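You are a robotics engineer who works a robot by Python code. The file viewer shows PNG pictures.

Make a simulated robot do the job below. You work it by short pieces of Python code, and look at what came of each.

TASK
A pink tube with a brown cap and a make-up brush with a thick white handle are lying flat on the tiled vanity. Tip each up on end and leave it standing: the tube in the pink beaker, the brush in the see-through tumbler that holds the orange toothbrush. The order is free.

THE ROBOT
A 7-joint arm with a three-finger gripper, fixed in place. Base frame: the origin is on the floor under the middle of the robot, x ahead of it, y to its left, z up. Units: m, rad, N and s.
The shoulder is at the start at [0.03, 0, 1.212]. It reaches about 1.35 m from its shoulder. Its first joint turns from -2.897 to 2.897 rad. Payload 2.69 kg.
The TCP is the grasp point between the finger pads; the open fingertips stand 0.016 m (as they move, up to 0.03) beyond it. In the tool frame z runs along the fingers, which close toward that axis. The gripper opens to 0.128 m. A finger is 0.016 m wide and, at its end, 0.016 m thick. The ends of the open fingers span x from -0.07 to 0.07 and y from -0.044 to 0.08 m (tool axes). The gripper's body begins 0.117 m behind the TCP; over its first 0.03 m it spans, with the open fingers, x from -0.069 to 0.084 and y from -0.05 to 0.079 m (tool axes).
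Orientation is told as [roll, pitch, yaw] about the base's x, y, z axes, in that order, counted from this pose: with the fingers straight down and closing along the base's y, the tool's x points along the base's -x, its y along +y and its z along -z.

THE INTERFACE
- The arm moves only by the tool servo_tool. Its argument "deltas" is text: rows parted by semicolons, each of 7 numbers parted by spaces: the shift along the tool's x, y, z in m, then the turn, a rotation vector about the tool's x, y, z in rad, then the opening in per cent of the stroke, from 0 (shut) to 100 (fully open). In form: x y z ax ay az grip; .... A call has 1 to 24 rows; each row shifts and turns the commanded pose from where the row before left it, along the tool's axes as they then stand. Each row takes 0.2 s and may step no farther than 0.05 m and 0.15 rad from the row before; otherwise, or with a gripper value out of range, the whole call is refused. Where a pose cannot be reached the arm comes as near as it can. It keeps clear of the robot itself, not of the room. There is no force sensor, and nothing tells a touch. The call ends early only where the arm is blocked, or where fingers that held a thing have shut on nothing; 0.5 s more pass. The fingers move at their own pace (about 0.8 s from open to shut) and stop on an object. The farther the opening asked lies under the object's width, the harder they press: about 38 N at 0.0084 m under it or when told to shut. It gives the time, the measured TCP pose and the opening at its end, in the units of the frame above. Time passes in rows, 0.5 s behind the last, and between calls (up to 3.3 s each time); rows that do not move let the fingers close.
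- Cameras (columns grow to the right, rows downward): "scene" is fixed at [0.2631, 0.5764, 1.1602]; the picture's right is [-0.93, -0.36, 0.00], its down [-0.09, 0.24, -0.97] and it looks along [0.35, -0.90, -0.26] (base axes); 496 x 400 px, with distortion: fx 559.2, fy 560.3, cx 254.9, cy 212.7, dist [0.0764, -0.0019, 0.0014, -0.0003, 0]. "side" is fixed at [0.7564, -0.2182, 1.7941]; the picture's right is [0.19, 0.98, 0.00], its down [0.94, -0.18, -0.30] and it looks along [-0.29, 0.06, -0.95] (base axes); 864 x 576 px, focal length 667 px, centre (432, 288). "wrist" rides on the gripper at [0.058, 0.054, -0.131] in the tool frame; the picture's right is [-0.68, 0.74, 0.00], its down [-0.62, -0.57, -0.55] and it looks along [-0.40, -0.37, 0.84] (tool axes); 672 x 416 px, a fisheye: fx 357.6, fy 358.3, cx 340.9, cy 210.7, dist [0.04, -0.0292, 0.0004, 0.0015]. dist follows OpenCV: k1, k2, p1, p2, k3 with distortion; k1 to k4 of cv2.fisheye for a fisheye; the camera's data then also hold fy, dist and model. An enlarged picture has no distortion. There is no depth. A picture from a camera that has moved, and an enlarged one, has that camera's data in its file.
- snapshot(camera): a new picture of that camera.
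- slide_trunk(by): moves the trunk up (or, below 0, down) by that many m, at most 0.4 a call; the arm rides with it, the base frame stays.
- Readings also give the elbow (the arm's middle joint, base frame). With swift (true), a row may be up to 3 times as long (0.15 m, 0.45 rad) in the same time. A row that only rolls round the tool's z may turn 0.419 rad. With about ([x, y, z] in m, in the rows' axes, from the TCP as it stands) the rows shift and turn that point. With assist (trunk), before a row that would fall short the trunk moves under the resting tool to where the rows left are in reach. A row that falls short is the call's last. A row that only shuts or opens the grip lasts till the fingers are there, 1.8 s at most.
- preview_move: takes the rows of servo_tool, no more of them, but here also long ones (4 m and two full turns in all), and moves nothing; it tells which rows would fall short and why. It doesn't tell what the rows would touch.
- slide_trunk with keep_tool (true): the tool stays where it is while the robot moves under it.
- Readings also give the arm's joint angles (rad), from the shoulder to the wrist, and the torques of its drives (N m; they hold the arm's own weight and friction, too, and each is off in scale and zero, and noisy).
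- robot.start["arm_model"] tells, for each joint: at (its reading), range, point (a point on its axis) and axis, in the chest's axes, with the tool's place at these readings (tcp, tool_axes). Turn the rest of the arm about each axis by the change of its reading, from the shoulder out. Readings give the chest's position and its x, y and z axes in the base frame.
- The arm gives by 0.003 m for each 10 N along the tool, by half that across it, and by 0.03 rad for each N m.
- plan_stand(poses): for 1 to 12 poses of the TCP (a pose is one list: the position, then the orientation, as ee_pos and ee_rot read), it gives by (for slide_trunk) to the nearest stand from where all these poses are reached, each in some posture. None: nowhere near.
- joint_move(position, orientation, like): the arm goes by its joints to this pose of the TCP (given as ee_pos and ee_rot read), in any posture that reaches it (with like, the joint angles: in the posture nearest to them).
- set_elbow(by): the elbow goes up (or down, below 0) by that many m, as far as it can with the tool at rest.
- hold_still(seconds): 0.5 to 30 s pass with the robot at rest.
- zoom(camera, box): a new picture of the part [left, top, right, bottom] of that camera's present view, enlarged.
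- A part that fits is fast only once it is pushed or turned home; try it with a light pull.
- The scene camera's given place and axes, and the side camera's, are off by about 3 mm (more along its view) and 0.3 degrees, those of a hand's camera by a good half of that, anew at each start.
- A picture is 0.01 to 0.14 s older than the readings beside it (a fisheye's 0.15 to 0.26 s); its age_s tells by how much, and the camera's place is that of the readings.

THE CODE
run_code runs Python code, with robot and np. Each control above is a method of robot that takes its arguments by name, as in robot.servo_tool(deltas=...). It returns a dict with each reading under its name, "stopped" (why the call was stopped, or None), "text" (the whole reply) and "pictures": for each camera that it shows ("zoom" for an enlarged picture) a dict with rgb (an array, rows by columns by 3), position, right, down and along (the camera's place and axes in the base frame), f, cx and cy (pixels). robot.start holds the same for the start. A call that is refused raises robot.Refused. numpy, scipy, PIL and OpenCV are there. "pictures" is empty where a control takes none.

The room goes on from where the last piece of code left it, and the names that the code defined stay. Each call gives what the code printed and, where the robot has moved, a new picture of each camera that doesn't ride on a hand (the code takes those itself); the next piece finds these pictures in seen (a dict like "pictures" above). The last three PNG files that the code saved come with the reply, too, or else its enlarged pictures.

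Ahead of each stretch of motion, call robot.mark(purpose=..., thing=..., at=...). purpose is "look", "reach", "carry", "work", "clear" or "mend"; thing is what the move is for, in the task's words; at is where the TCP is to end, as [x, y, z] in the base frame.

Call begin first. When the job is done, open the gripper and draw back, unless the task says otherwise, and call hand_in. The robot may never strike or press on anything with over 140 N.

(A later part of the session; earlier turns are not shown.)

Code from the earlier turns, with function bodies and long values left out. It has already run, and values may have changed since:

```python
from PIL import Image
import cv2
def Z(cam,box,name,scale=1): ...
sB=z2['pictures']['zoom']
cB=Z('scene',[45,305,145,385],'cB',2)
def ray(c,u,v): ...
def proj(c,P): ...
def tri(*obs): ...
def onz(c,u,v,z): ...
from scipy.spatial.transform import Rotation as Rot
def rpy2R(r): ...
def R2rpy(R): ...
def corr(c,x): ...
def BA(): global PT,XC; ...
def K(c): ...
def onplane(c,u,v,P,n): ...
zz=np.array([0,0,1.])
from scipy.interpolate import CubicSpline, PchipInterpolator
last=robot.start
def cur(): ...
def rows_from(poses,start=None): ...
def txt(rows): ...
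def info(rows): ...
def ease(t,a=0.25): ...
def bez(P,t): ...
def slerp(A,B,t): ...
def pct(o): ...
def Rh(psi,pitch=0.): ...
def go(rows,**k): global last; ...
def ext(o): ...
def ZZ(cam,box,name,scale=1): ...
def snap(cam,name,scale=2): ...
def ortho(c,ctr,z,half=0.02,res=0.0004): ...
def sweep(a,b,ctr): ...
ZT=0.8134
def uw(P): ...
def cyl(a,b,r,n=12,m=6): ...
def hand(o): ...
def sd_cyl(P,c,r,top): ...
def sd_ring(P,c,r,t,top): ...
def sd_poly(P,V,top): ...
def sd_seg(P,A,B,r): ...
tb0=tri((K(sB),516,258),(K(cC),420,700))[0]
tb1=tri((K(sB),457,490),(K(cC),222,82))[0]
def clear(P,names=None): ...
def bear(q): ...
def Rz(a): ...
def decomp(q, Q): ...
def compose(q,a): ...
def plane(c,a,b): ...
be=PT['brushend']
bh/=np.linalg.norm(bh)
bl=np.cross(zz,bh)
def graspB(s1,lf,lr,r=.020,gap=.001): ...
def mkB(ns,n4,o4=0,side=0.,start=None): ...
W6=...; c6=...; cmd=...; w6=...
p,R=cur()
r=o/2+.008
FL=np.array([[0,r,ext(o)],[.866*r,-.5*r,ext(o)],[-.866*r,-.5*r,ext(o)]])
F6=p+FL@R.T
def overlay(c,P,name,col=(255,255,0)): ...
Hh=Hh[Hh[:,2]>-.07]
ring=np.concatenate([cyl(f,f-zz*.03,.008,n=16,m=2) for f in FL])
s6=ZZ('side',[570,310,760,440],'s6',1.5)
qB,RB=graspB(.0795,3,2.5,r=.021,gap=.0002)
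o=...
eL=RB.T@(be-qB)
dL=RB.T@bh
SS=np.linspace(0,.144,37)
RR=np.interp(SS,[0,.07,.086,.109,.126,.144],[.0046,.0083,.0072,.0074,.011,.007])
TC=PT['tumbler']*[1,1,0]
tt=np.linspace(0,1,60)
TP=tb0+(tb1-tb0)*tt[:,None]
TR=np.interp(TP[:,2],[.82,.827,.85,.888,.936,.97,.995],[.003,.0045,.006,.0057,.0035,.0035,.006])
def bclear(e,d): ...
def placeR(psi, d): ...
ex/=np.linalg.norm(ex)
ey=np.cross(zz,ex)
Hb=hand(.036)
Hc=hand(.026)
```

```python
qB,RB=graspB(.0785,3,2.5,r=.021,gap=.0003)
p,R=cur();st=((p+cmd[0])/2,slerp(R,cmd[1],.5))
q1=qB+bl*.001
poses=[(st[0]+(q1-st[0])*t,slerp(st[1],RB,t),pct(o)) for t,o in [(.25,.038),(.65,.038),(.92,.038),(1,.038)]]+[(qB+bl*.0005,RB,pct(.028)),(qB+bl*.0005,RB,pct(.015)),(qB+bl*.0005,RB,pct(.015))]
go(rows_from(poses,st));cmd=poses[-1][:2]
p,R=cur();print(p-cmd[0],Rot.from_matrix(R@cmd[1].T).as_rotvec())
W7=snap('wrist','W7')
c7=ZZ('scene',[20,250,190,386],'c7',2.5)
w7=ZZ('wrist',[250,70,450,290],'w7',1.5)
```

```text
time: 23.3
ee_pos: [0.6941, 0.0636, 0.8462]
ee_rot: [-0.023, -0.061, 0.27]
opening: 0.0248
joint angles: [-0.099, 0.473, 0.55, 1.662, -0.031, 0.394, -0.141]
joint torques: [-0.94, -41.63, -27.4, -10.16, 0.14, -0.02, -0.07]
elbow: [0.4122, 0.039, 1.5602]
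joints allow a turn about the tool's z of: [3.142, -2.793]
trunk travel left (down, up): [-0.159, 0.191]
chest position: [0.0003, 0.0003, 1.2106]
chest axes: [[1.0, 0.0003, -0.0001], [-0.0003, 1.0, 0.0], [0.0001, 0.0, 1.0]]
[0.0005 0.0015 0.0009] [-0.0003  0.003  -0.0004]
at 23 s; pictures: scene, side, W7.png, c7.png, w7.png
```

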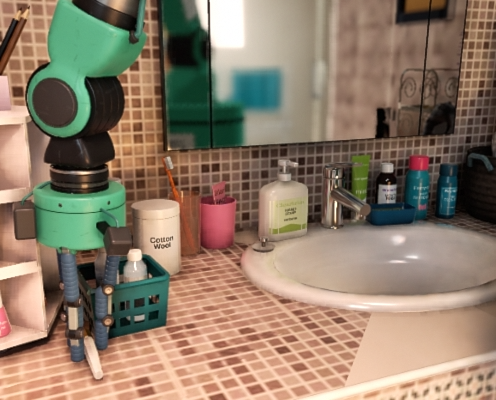

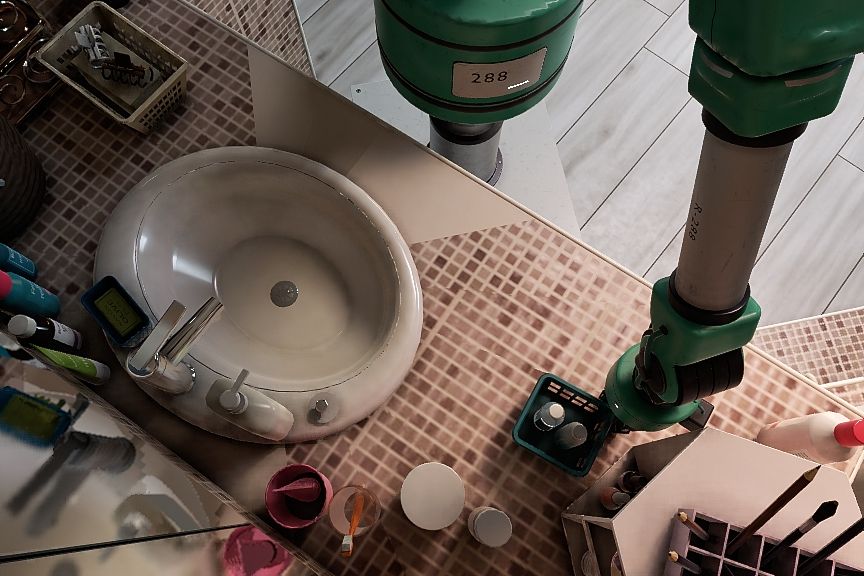

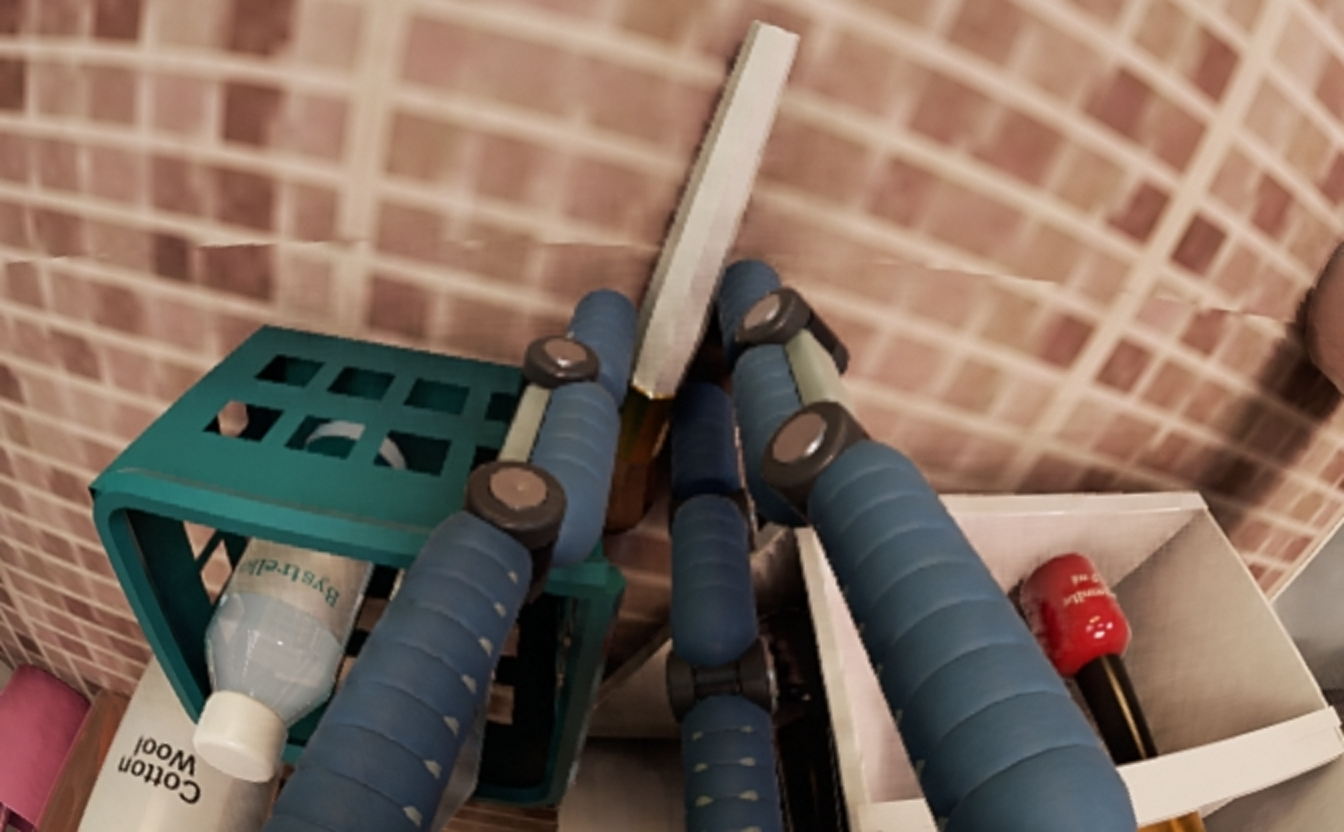

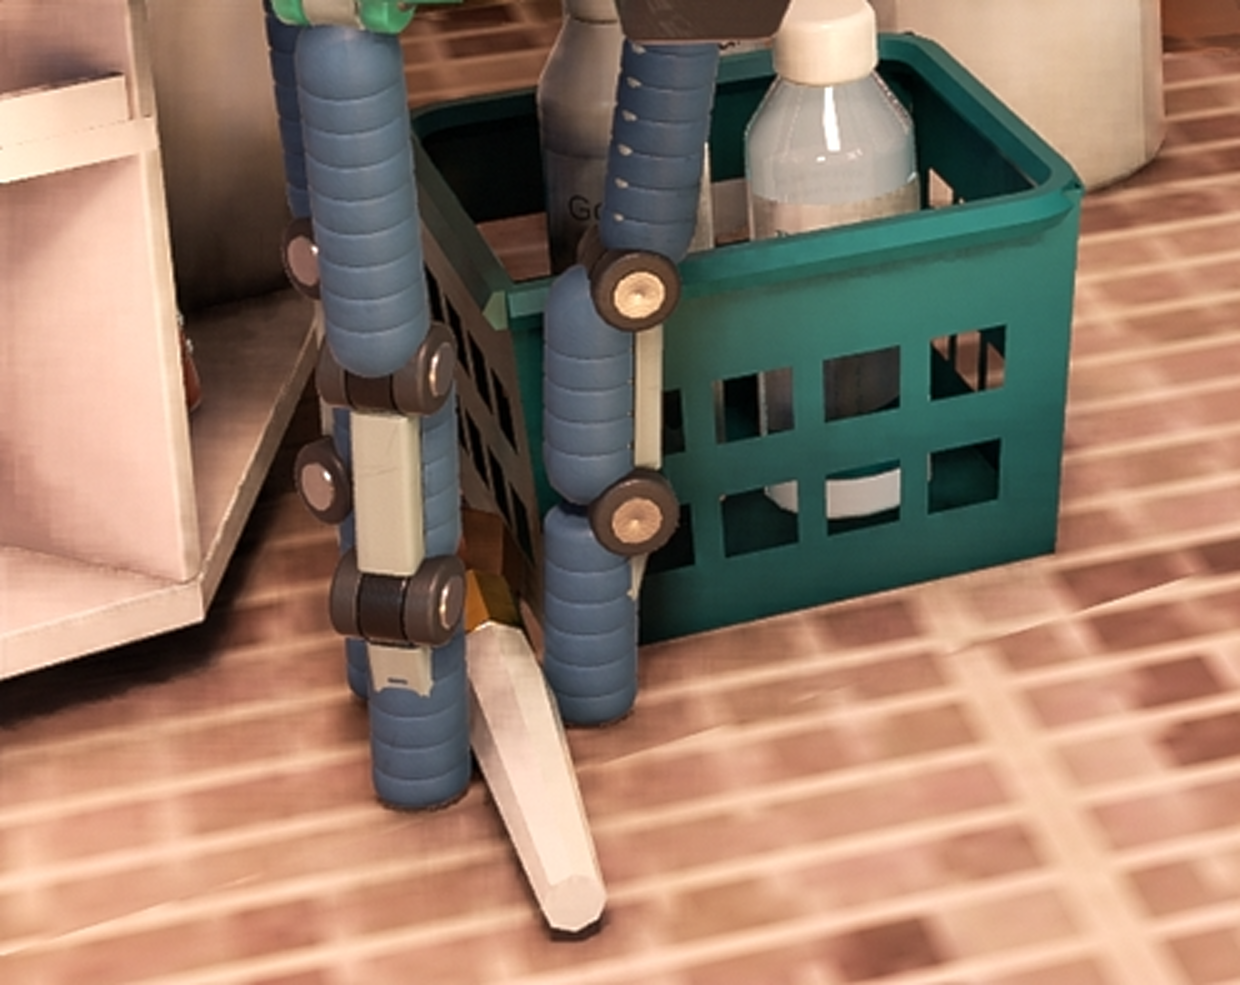

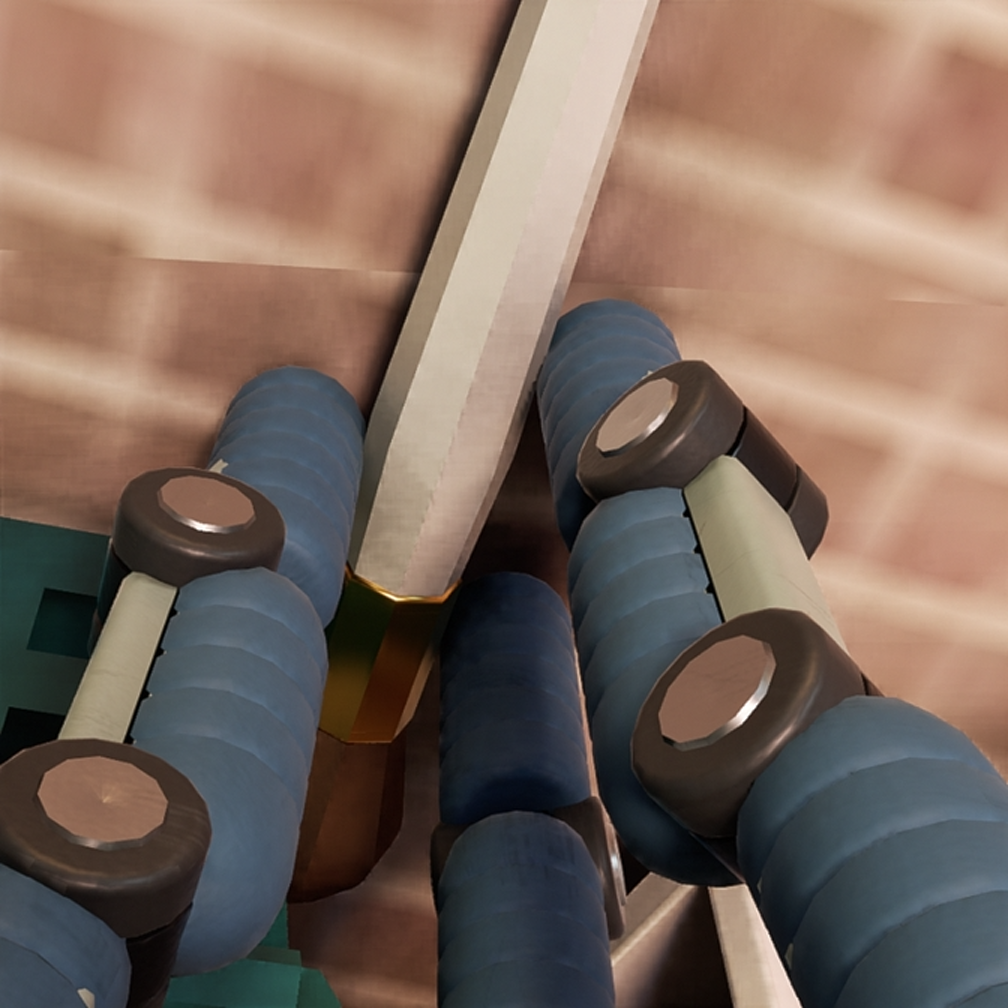

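```python
p,R=cur()
e7=onplane(K(c7),574,902,be,bh);h7=onplane(K(c7),489,655,be+bh*.086,bh);d7=(h7-e7)/np.linalg.norm(h7-e7);print(e7,d7)
eL=R.T@(e7-p);dL=R.T@d7;print(eL,dL)
brushP=np.concatenate([cyl(eL+dL*s,eL+dL*(s+.0001),r,n=8,m=1) for s,r in zip(SS,RR)])
dF=zz+ex*np.tan(np.radians(2))-ey*np.tan(np.radians(.5));dF/=np.linalg.norm(dF)
eF=TC+ex*(-.002)+ey*.0162+zz*.883
RF=placeR(np.radians(-9),dF);qF=eF-RF@eL;print(qF,clear(qF+Hb@RF.T))
hov=qF+dF*.066
W=np.array([p,p-bh*.018+bl*.001+zz*.014,p-bh*.05+bl*.001+zz*.04,p-bh*.075-bl*.015+zz*.085,[.61,.03,.99],[.635,-.09,1.035],[.68,-.21,1.06],hov+[-.008,.014,.024],hov])
d=np.r_[0,np.cumsum(np.linalg.norm(np.diff(W,axis=0),axis=1))];cs=CubicSpline(d/d[-1],W,bc_type='natural')
a0=decomp(p,R);a1=decomp(hov,RF);print(a0,a1)
def mkC(o=4,ns=18,side=0):
    P=[]
    for i in range(1,25):
        q=cs(float(ease(i/24,.22)))
        s=float(ease((i-o)/ns,.18));s2=float(ease((i-1)/4,.3));s3=float(ease((i-13)/10,.3))
        a=a0+(a1-a0)*s;a[1]=a0[1]*(1-s2)+a1[1]*s3+side*s2*(1-s3)
        P.append((q,compose(q,a),pct(.015)))
    return P
poses=mkC();rows=rows_from(poses);info(rows)
for q,Q,g in poses:
    cl=clear(q+np.concatenate([Hc,brushP])@Q.T);k=sorted(cl,key=cl.get)[:3];print(q,[(n,cl[n]) for n in k])
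for sd in (0,.003,-.003): print(robot.preview_move(deltas=txt(rows_from(mkC(side=sd))))['text'])
print(robot.preview_move(deltas=txt(rows_from(poses[1:]+[(qF,RF,12)])))['text'])
```

```text
[0.6353 0.113  0.8218] [ 0.7188 -0.6949  0.0204]
[0.0449 0.0638 0.0202] [-0.5077 -0.861   0.0304]
[ 0.7378 -0.2918  0.9609] {'beaker': 0.0461, 'tumbler': 0.0016, 'soap': 0.0674, 'pump': 0.0728, 'plug': 0.0167, 'cotton': 0.0029, 'mist': 0.0999, 'tooth': 0.0152, 'org': 0.2218, 'basket': 0.1387, 'bot1': 0.152, 'bot2': 0.1799, 'sink': 0.0161, 'mirror': 0.0568, 'table': 0.0407, 'tube': 0.0257}
[-0.0641 -0.012   0.1747] [-1.566   0.2343  1.0309]
24 rows; max step 0.0347 0.1204
[0.6925 0.0653 0.8481] [('basket', -0.0025), ('table', 0.0023), ('org', 0.0077)]
[0.6878 0.0706 0.8536] [('basket', -0.0017), ('table', 0.0077), ('org', 0.0123)]
[0.6797 0.0794 0.8627] [('basket', -0.0001), ('table', 0.0166), ('org', 0.019)]
[0.6682 0.0915 0.8753] [('basket', 0.0016), ('table', 0.0291), ('org', 0.0308)]
[0.6529 0.1035 0.8946] [('basket', 0.0048), ('org', 0.0376), ('table', 0.0488)]
[0.6357 0.1075 0.9215] [('basket', 0.0162), ('org', 0.0516), ('bot2', 0.0629)]
[0.6222 0.0972 0.9464] [('basket', 0.0385), ('bot2', 0.0602), ('org', 0.0634)]
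[0.6138 0.0742 0.9666] [('bot2', 0.0514), ('basket', 0.0585), ('bot1', 0.0615)]
[0.6101 0.0443 0.9832] [('bot2', 0.0532), ('bot1', 0.0618), ('basket', 0.0756)]
[0.611  0.0134 0.9975] [('bot2', 0.0656), ('bot1', 0.0704), ('basket', 0.079)]
[ 0.6154 -0.0163  1.01  ] [('bot1', 0.0766), ('bot2', 0.0824), ('basket', 0.0862)]
[ 0.6223 -0.045   1.0208] [('bot1', 0.0785), ('basket', 0.0806), ('bot2', 0.0866)]
[ 0.6303 -0.0734  1.0302] [('basket', 0.0758), ('bot1', 0.0759), ('bot2', 0.0906)]
[ 0.6383 -0.102   1.0382] [('bot1', 0.0743), ('basket', 0.0833), ('bot2', 0.0994)]
[ 0.6462 -0.1309  1.0449] [('bot1', 0.0837), ('basket', 0.0943), ('bot2', 0.1084)]
[ 0.6557 -0.1602  1.0509] [('cotton', 0.0957), ('bot1', 0.1034), ('basket', 0.1061)]
[ 0.6683 -0.1894  1.0563] [('cotton', 0.0698), ('mist', 0.1), ('basket', 0.1192)]
[ 0.6856 -0.2184  1.0615] [('cotton', 0.0522), ('mist', 0.0953), ('tumbler', 0.1031)]
[ 0.7065 -0.246   1.0643] [('cotton', 0.0506), ('tumbler', 0.0708), ('tooth', 0.0972)]
[ 0.7231 -0.2667  1.06  ] [('cotton', 0.049), ('tumbler', 0.0522), ('tooth', 0.0641)]
[ 0.7328 -0.2797  1.0495] [('tumbler', 0.0411), ('tooth', 0.0419), ('cotton', 0.0447)]
[ 0.7372 -0.2872  1.0377] [('tooth', 0.0292), ('tumbler', 0.0296), ('cotton', 0.041)]
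[ 0.7394 -0.2913  1.0296] [('tumbler', 0.0216), ('tooth', 0.0228), ('cotton', 0.0398)]
[ 0.74   -0.2927  1.0268] [('tumbler', 0.0188), ('tooth', 0.0207), ('cotton', 0.0398)]
every row is in reach
every row is in reach
every row is in reach
every row is in reach
at 23 s; pictures: scene, side
```

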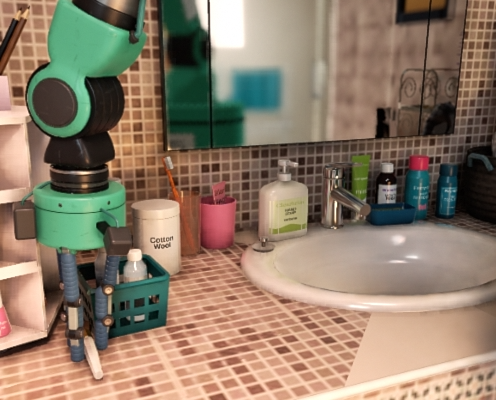

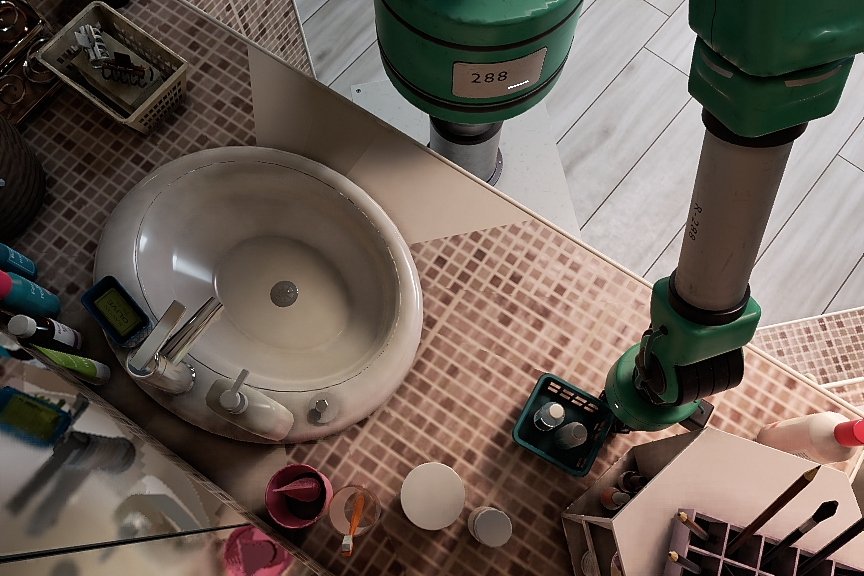

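```python
W=np.array([p,p-bh*.02+bl*.004+zz*.008,p-bh*.055+bl*.006+zz*.03,p-bh*.08-bl*.010+zz*.078,[.61,.03,.99],[.635,-.09,1.035],[.68,-.21,1.06],hov+[-.008,.014,.024],hov])
d=np.r_[0,np.cumsum(np.linalg.norm(np.diff(W,axis=0),axis=1))];cs=CubicSpline(d/d[-1],W,bc_type='natural')
poses=mkC();rows=rows_from(poses);info(rows)
print([min(clear(q+np.concatenate([Hc,brushP])@Q.T).items(),key=lambda x:x[1]) for q,Q,g in poses])
pv=robot.preview_move(deltas=txt(rows))['text'];print(pv)
if 'every row' in pv:
    robot.mark(purpose='carry',thing='make-up brush with a thick white handle',at=[float(x) for x in qF])
    go(rows);cmd=poses[-1][:2]
    p,R=cur();print(p-cmd[0],Rot.from_matrix(R@cmd[1].T).as_rotvec())
    W8=snap('wrist','W8')
    c8=ZZ('scene',[120,85,260,262],'c8',2.5)
    s8=ZZ('side',[300,460,410,565],'s8',1.5)
    A=p+np.array([eL+dL*s for s in (0,.07,.086,.109,.126,.144)])@R.T
    print(A,proj(K(c8),A),proj(K(s8),A))
```

```text
24 rows; max step 0.0354 0.1203
[('basket', -0.0019), ('basket', 0.0008), ('basket', 0.0048), ('basket', 0.009), ('basket', 0.0142), ('basket', 0.0211), ('basket', 0.0357), ('bot2', 0.0546), ('bot2', 0.0525), ('bot2', 0.0633), ('bot1', 0.075), ('bot1', 0.0779), ('basket', 0.0748), ('bot1', 0.0732), ('bot1', 0.0818), ('cotton', 0.0976), ('cotton', 0.0712), ('cotton', 0.0526), ('cotton', 0.0507), ('cotton', 0.0492), ('tumbler', 0.0414), ('tooth', 0.0294), ('tumbler', 0.0216), ('tumbler', 0.0188)]
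every row is in reach
time: 28.5
ee_pos: [0.74, -0.2929, 1.0261]
ee_rot: [-1.564, -0.545, 1.411]
opening: 0.0248
joint angles: [0.524, 0.278, 0.986, 1.672, -0.375, -1.372, -0.951]
joint torques: [-0.47, -36.61, -27.05, -7.79, 0.07, -1.81, -0.02]
elbow: [0.3355, -0.1754, 1.5202]
joints allow a turn about the tool's z of: [4.014, -2.094]
trunk travel left (down, up): [-0.159, 0.191]
chest position: [0.0003, -0.0006, 1.2116]
chest axes: [[1.0, 0.0003, -0.0002], [-0.0003, 1.0, 0.0001], [0.0002, -0.0001, 1.0]]
[-0.     -0.0002 -0.0007] [0.0041 0.0006 0.0007]
[[ 0.7587 -0.3012  0.9482]
 [ 0.761  -0.3025  1.0181]
 [ 0.7616 -0.3028  1.0341]
 [ 0.7624 -0.3032  1.0571]
 [ 0.7629 -0.3035  1.0741]
 [ 0.7636 -0.3038  1.0921]] [[555.8652 561.0357]
 [543.7891 347.1374]
 [540.9754 297.3002]
 [536.8951 225.0272]
 [533.8518 171.1228]
 [530.6038 113.5921]] [[724.9286 415.147 ]
 [668.0808 445.858 ]
 [653.5851 453.689 ]
 [631.6204 465.555 ]
 [614.4632 474.8239]
 [595.3699 485.1386]]
at 29 s; pictures: scene, side, W8.png, c8.png, s8.png
```

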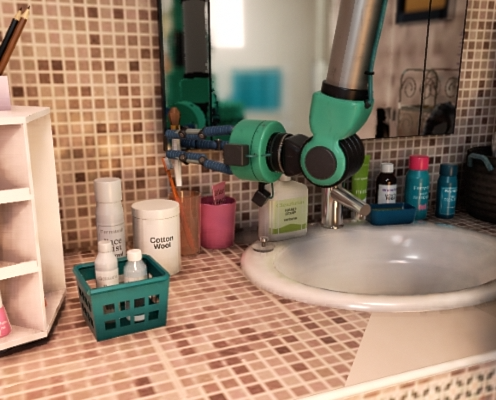

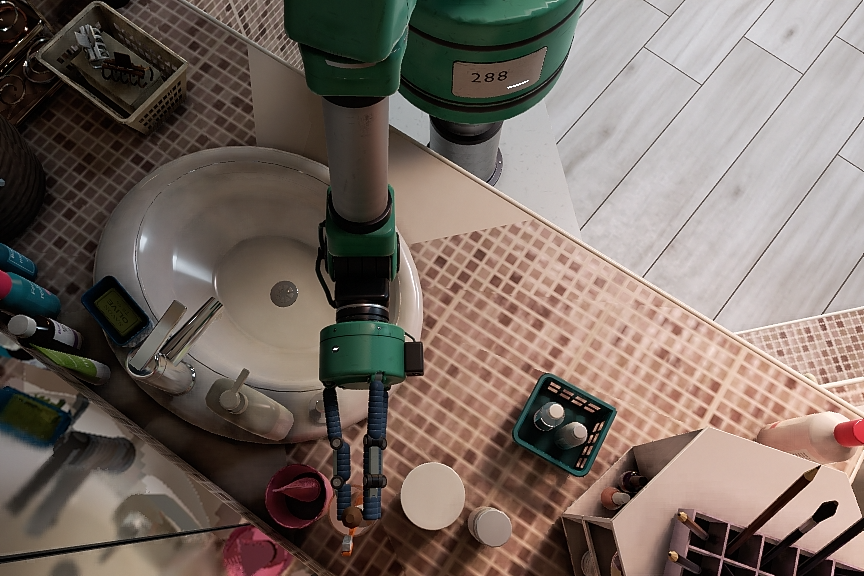

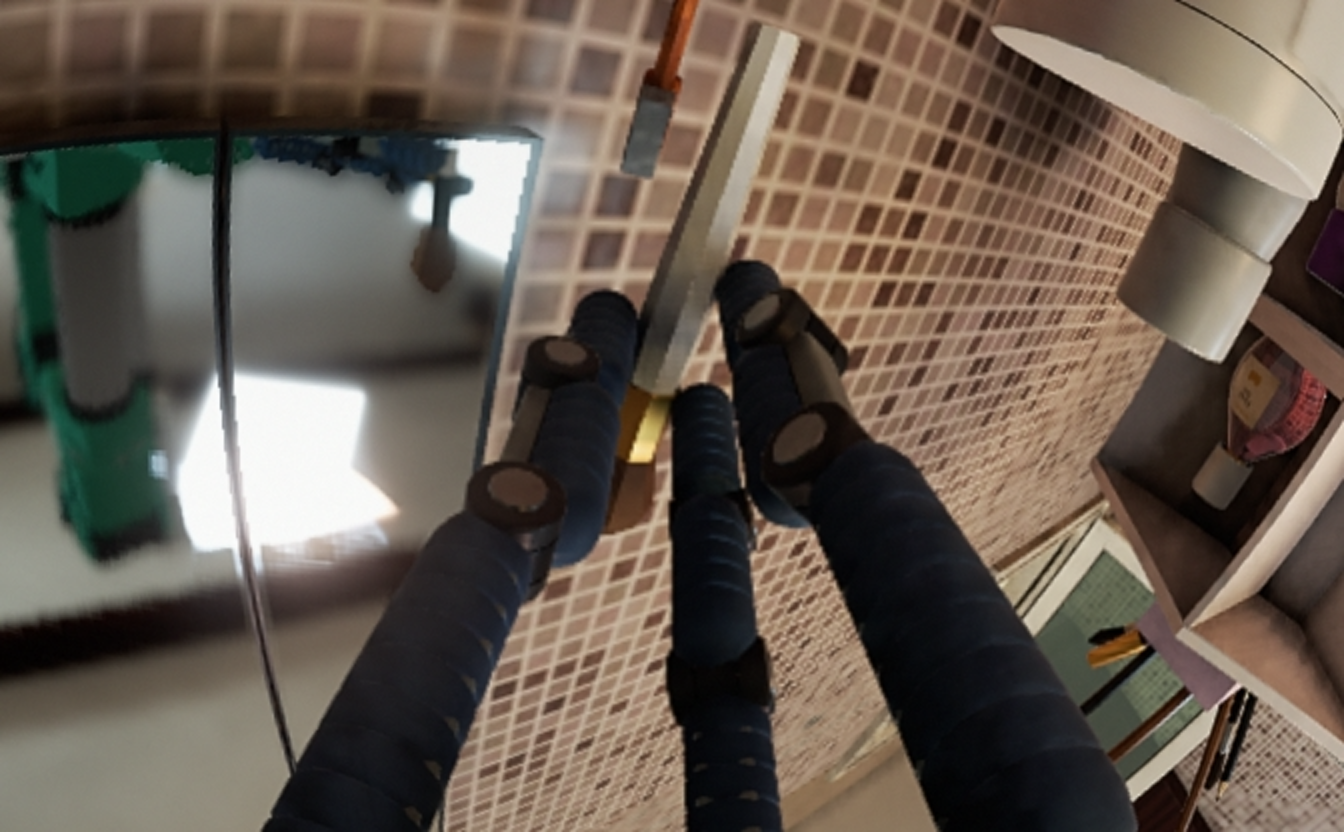

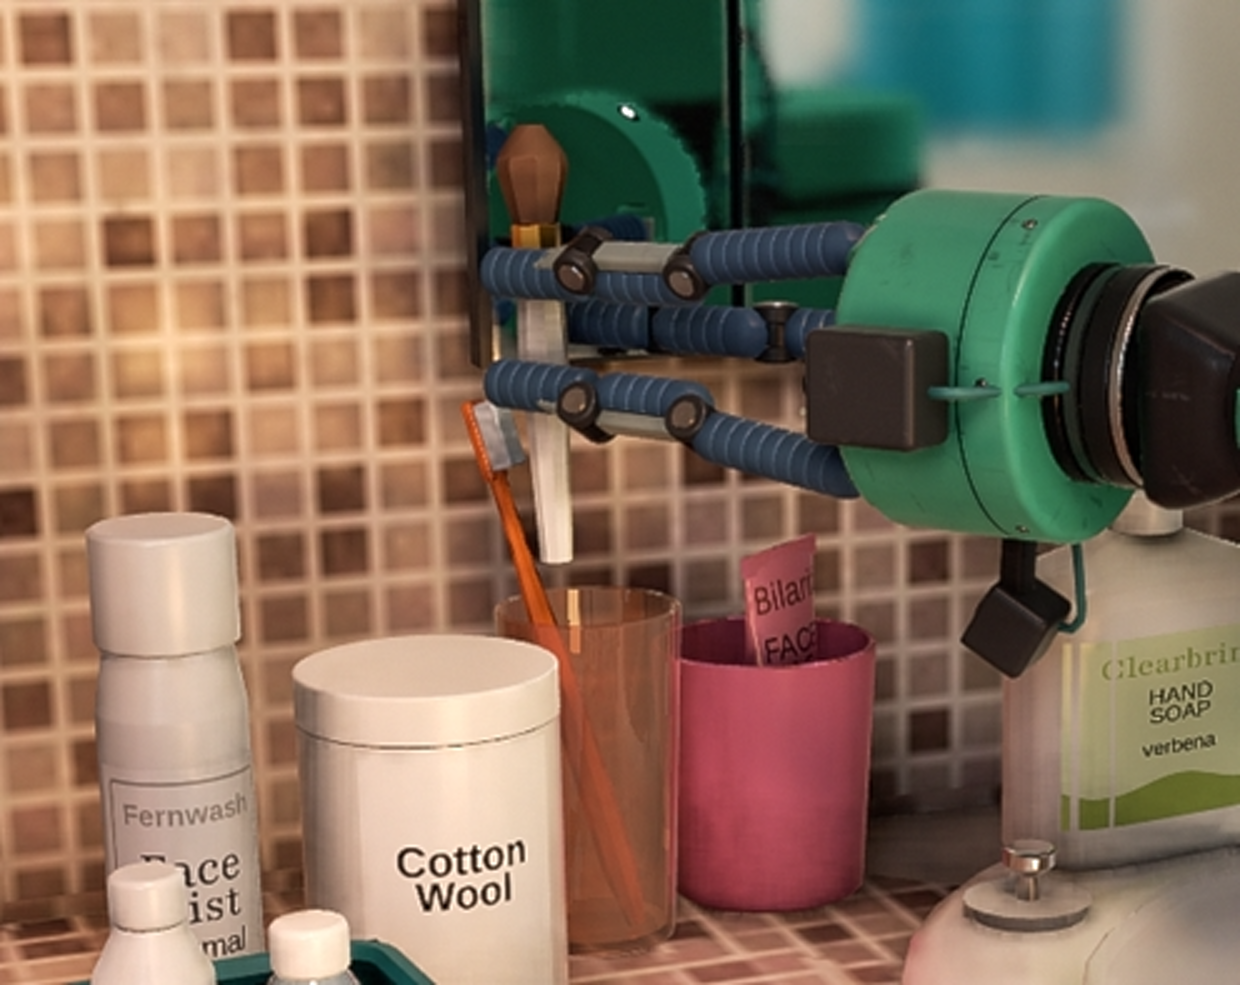

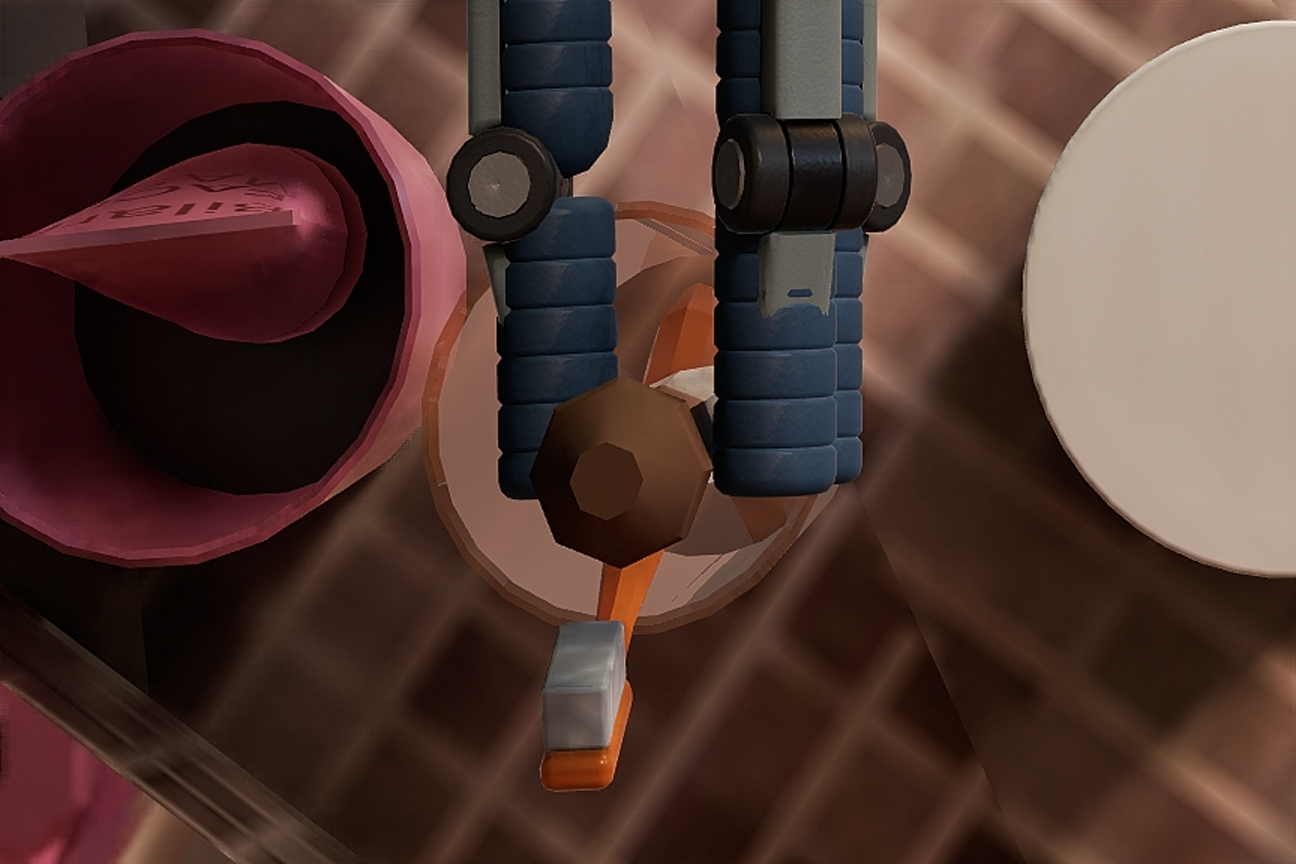

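```python
p,R=cur()
tip=tri((K(s8),606,482),(K(c8),531,126));print(tip,(tip[0]-A[0]))
st=((p+cmd[0])/2,slerp(R,cmd[1],.5))
qF2=qF+[0,-.0004,-.0015]
print(clear(qF2+hand(.0248)@RF.T,['tumbler','cotton']),clear(qF2+hand(.033)@RF.T,['tumbler','cotton']))
poses=[(st[0]+(qF2-st[0])*float(ease(i/6,.35)),slerp(st[1],RF,i/6),pct(.015)) for i in range(1,7)]
go(rows_from(poses,st));cmd=poses[-1][:2]
p,R=cur();print(p-cmd[0],Rot.from_matrix(R@cmd[1].T).as_rotvec())
e=p+R@eL;print((e-TC)@ex,(e-TC)@ey,e[2],R@dL,[np.round(bclear(e-zz*h,R@dL),4) for h in (0,.03,.06)],clear(p+hand(.033)@R.T,['tumbler','cotton']))
W9=snap('wrist','W9')
c9=ZZ('scene',[135,135,275,262],'c9',2.5)
s9=ZZ('side',[300,460,410,565],'s9',1.5)
```

```text
(array([ 0.7633, -0.303 ,  1.0882]), array([0.0002, 0.0002])) [ 0.0046 -0.0018  0.1401]
{'tumbler': 0.0039, 'cotton': 0.0062} {'tumbler': 0.0013, 'cotton': 0.004}
time: 30.0
ee_pos: [0.7371, -0.2915, 0.9581]
ee_rot: [-1.568, -0.536, 1.412]
opening: 0.0248
joint angles: [0.524, 0.401, 1.035, 1.576, -0.37, -1.449, -0.988]
joint torques: [-1.53, -38.93, -25.91, -6.07, 0.04, -1.77, -0.06]
elbow: [0.3647, -0.194, 1.4593]
joints allow a turn about the tool's z of: [4.014, -2.094]
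trunk travel left (down, up): [-0.159, 0.191]
chest position: [0.0003, -0.0005, 1.2116]
chest axes: [[1.0, 0.0003, -0.0002], [-0.0003, 1.0, 0.0], [0.0002, 0.0, 1.0]]
[-0.0007  0.0007 -0.0013] [-0.0053 -0.0014 -0.0003]
-0.002612676057826718 0.01595494675915341 0.8802941585115514 [ 0.0319 -0.0083  0.9995] [array([0.0068, 0.0053]), array([0.0046, 0.004 ]), array([0.0028, 0.0029])] {'tumbler': 0.0001, 'cotton': 0.0038}
at 30 s; pictures: scene, side, W9.png, c9.png, s9.png
```

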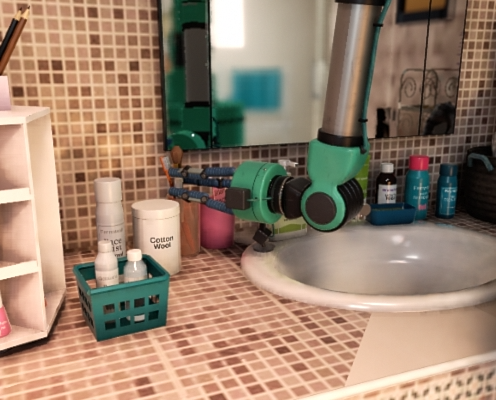

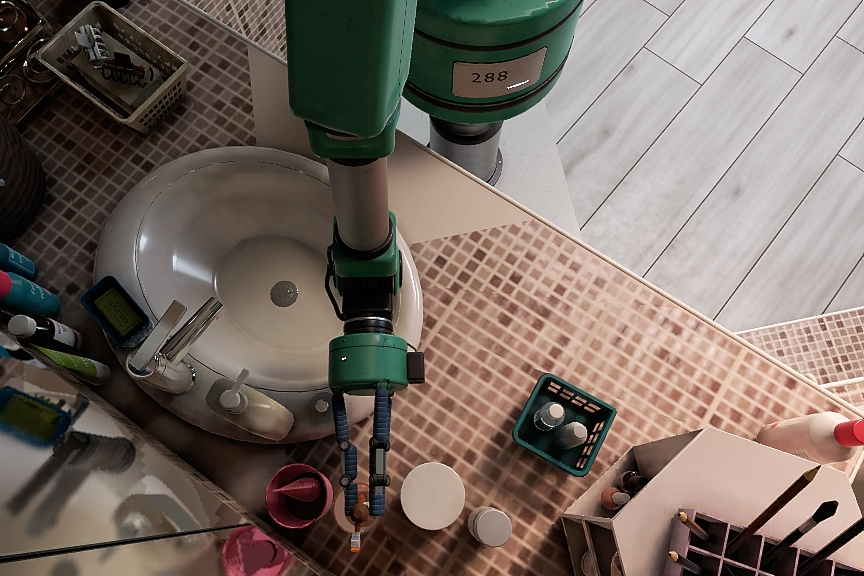

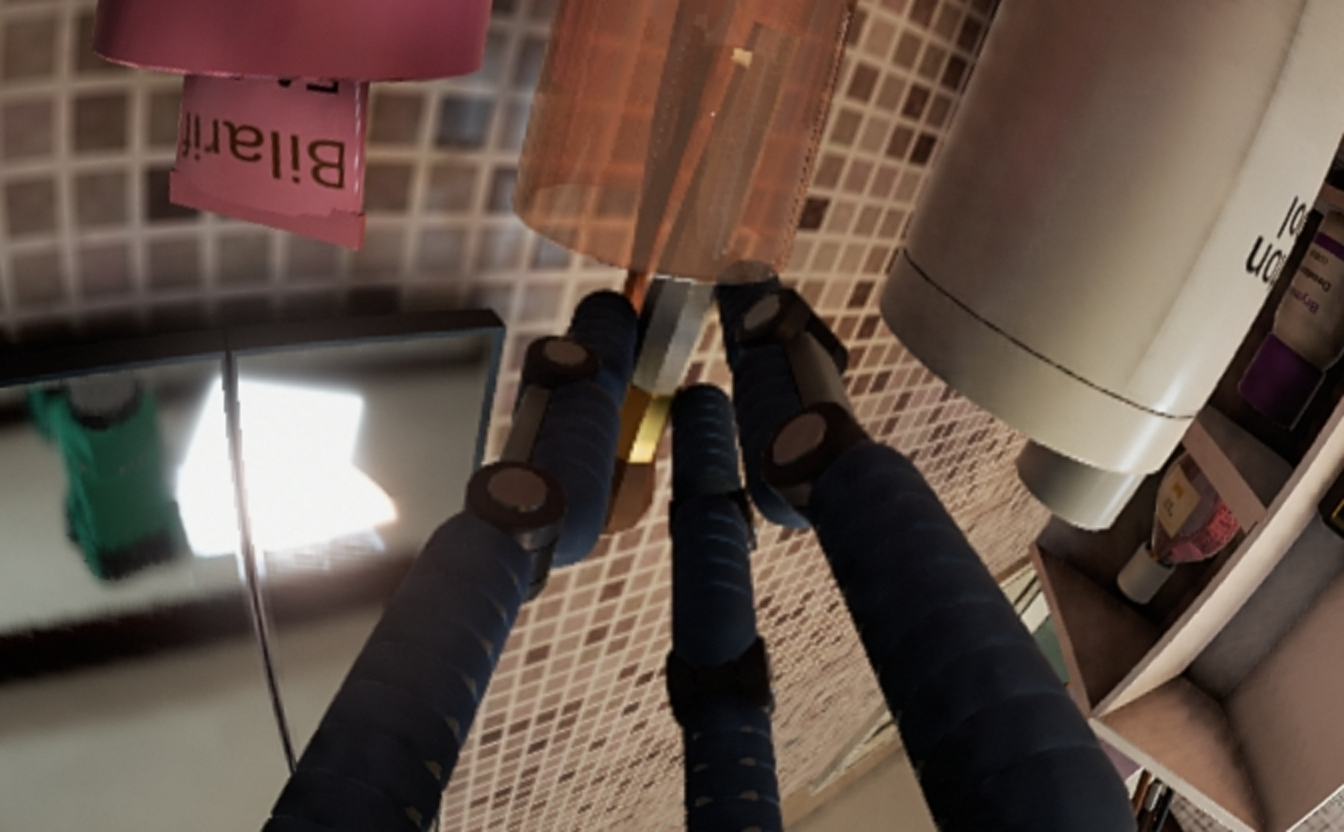

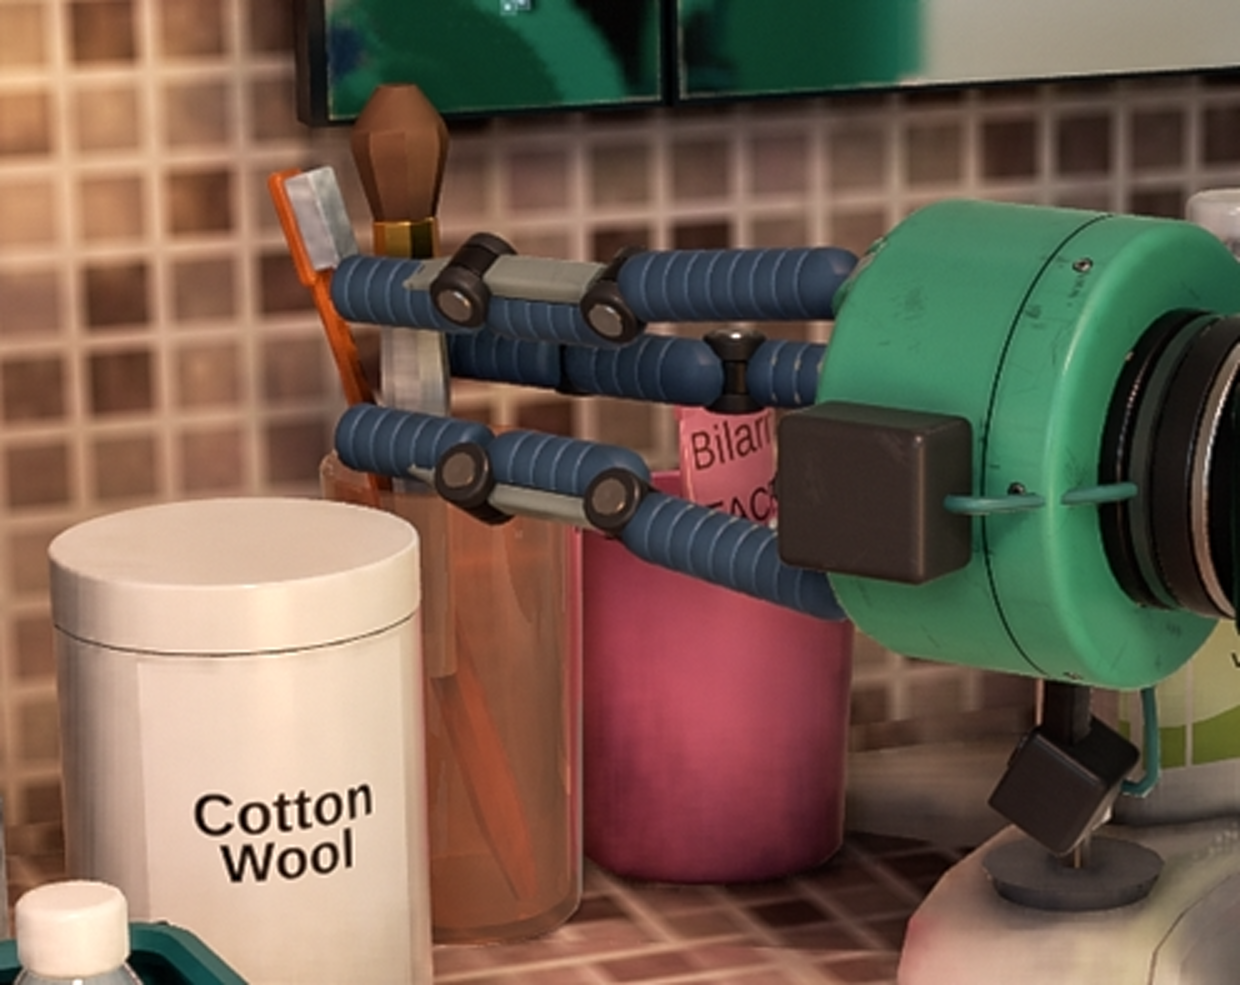

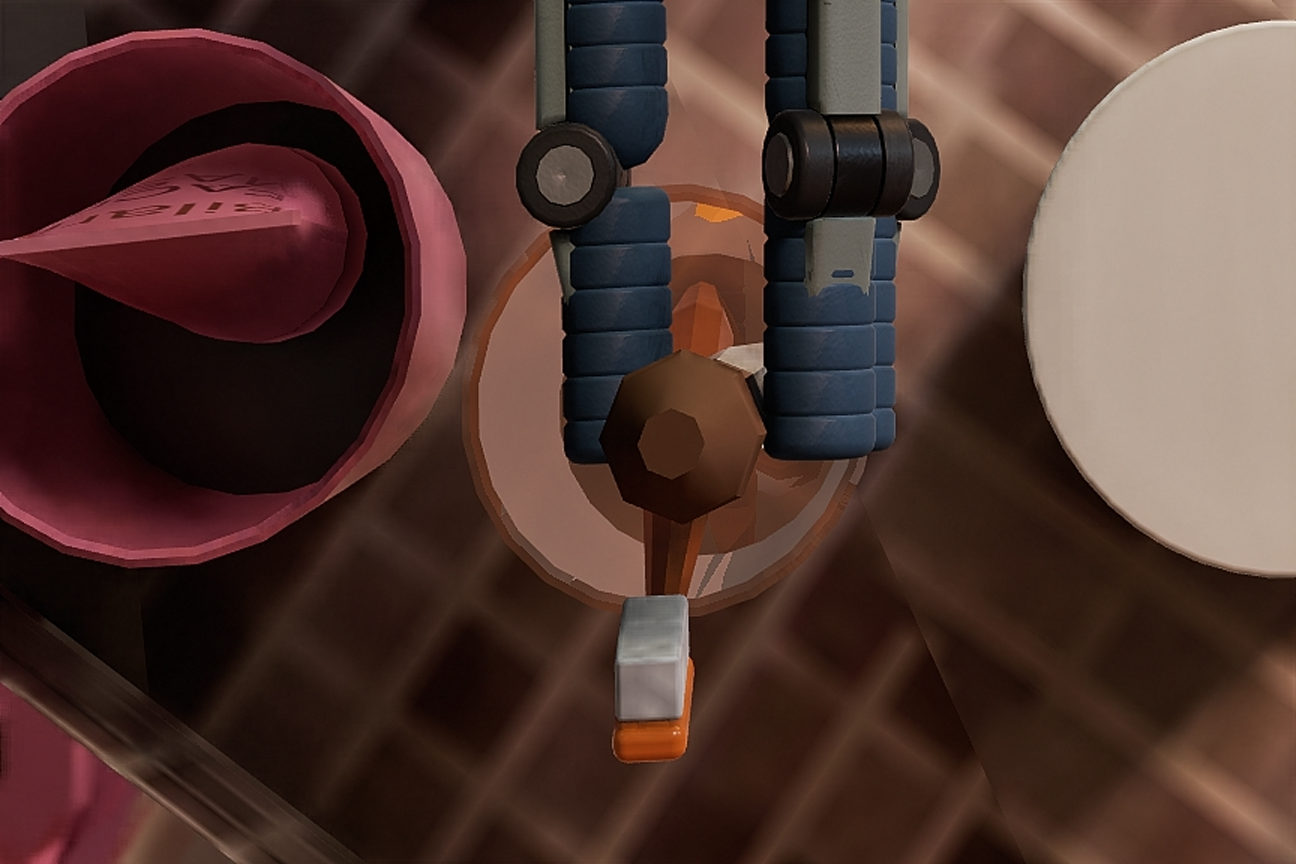

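```python
w9=ZZ('wrist',[300,80,440,210],'w9',2)
c9b=ZZ('scene',[158,170,228,226],'c9b',2.5)
c9c=ZZ('scene',[158,210,228,266],'c9c',2.5)
print(onz(K(s9),668,400,.93)-PT['tumbler'])
Hh=hand(.0248);P=p+Hh@R.T
for c in (PT['tumbler'],onz(K(s9),668,400,.93)):
    dd=sd_ring(P,c,.0297,.0013,.93);print(dd.min(),Hh[dd.argmin()],P[dd.argmin()])
```

```text
[-0.0012  0.0057  0.0001]
0.00283919685907716 [0.0041 0.0273 0.0233] [ 0.7617 -0.2849  0.9325]
0.001321772815709137 [ 0.0105  0.0298 -0.0022] [ 0.7358 -0.285   0.9271]
at 30 s; pictures: w9.png, c9b.png, c9c.png
```

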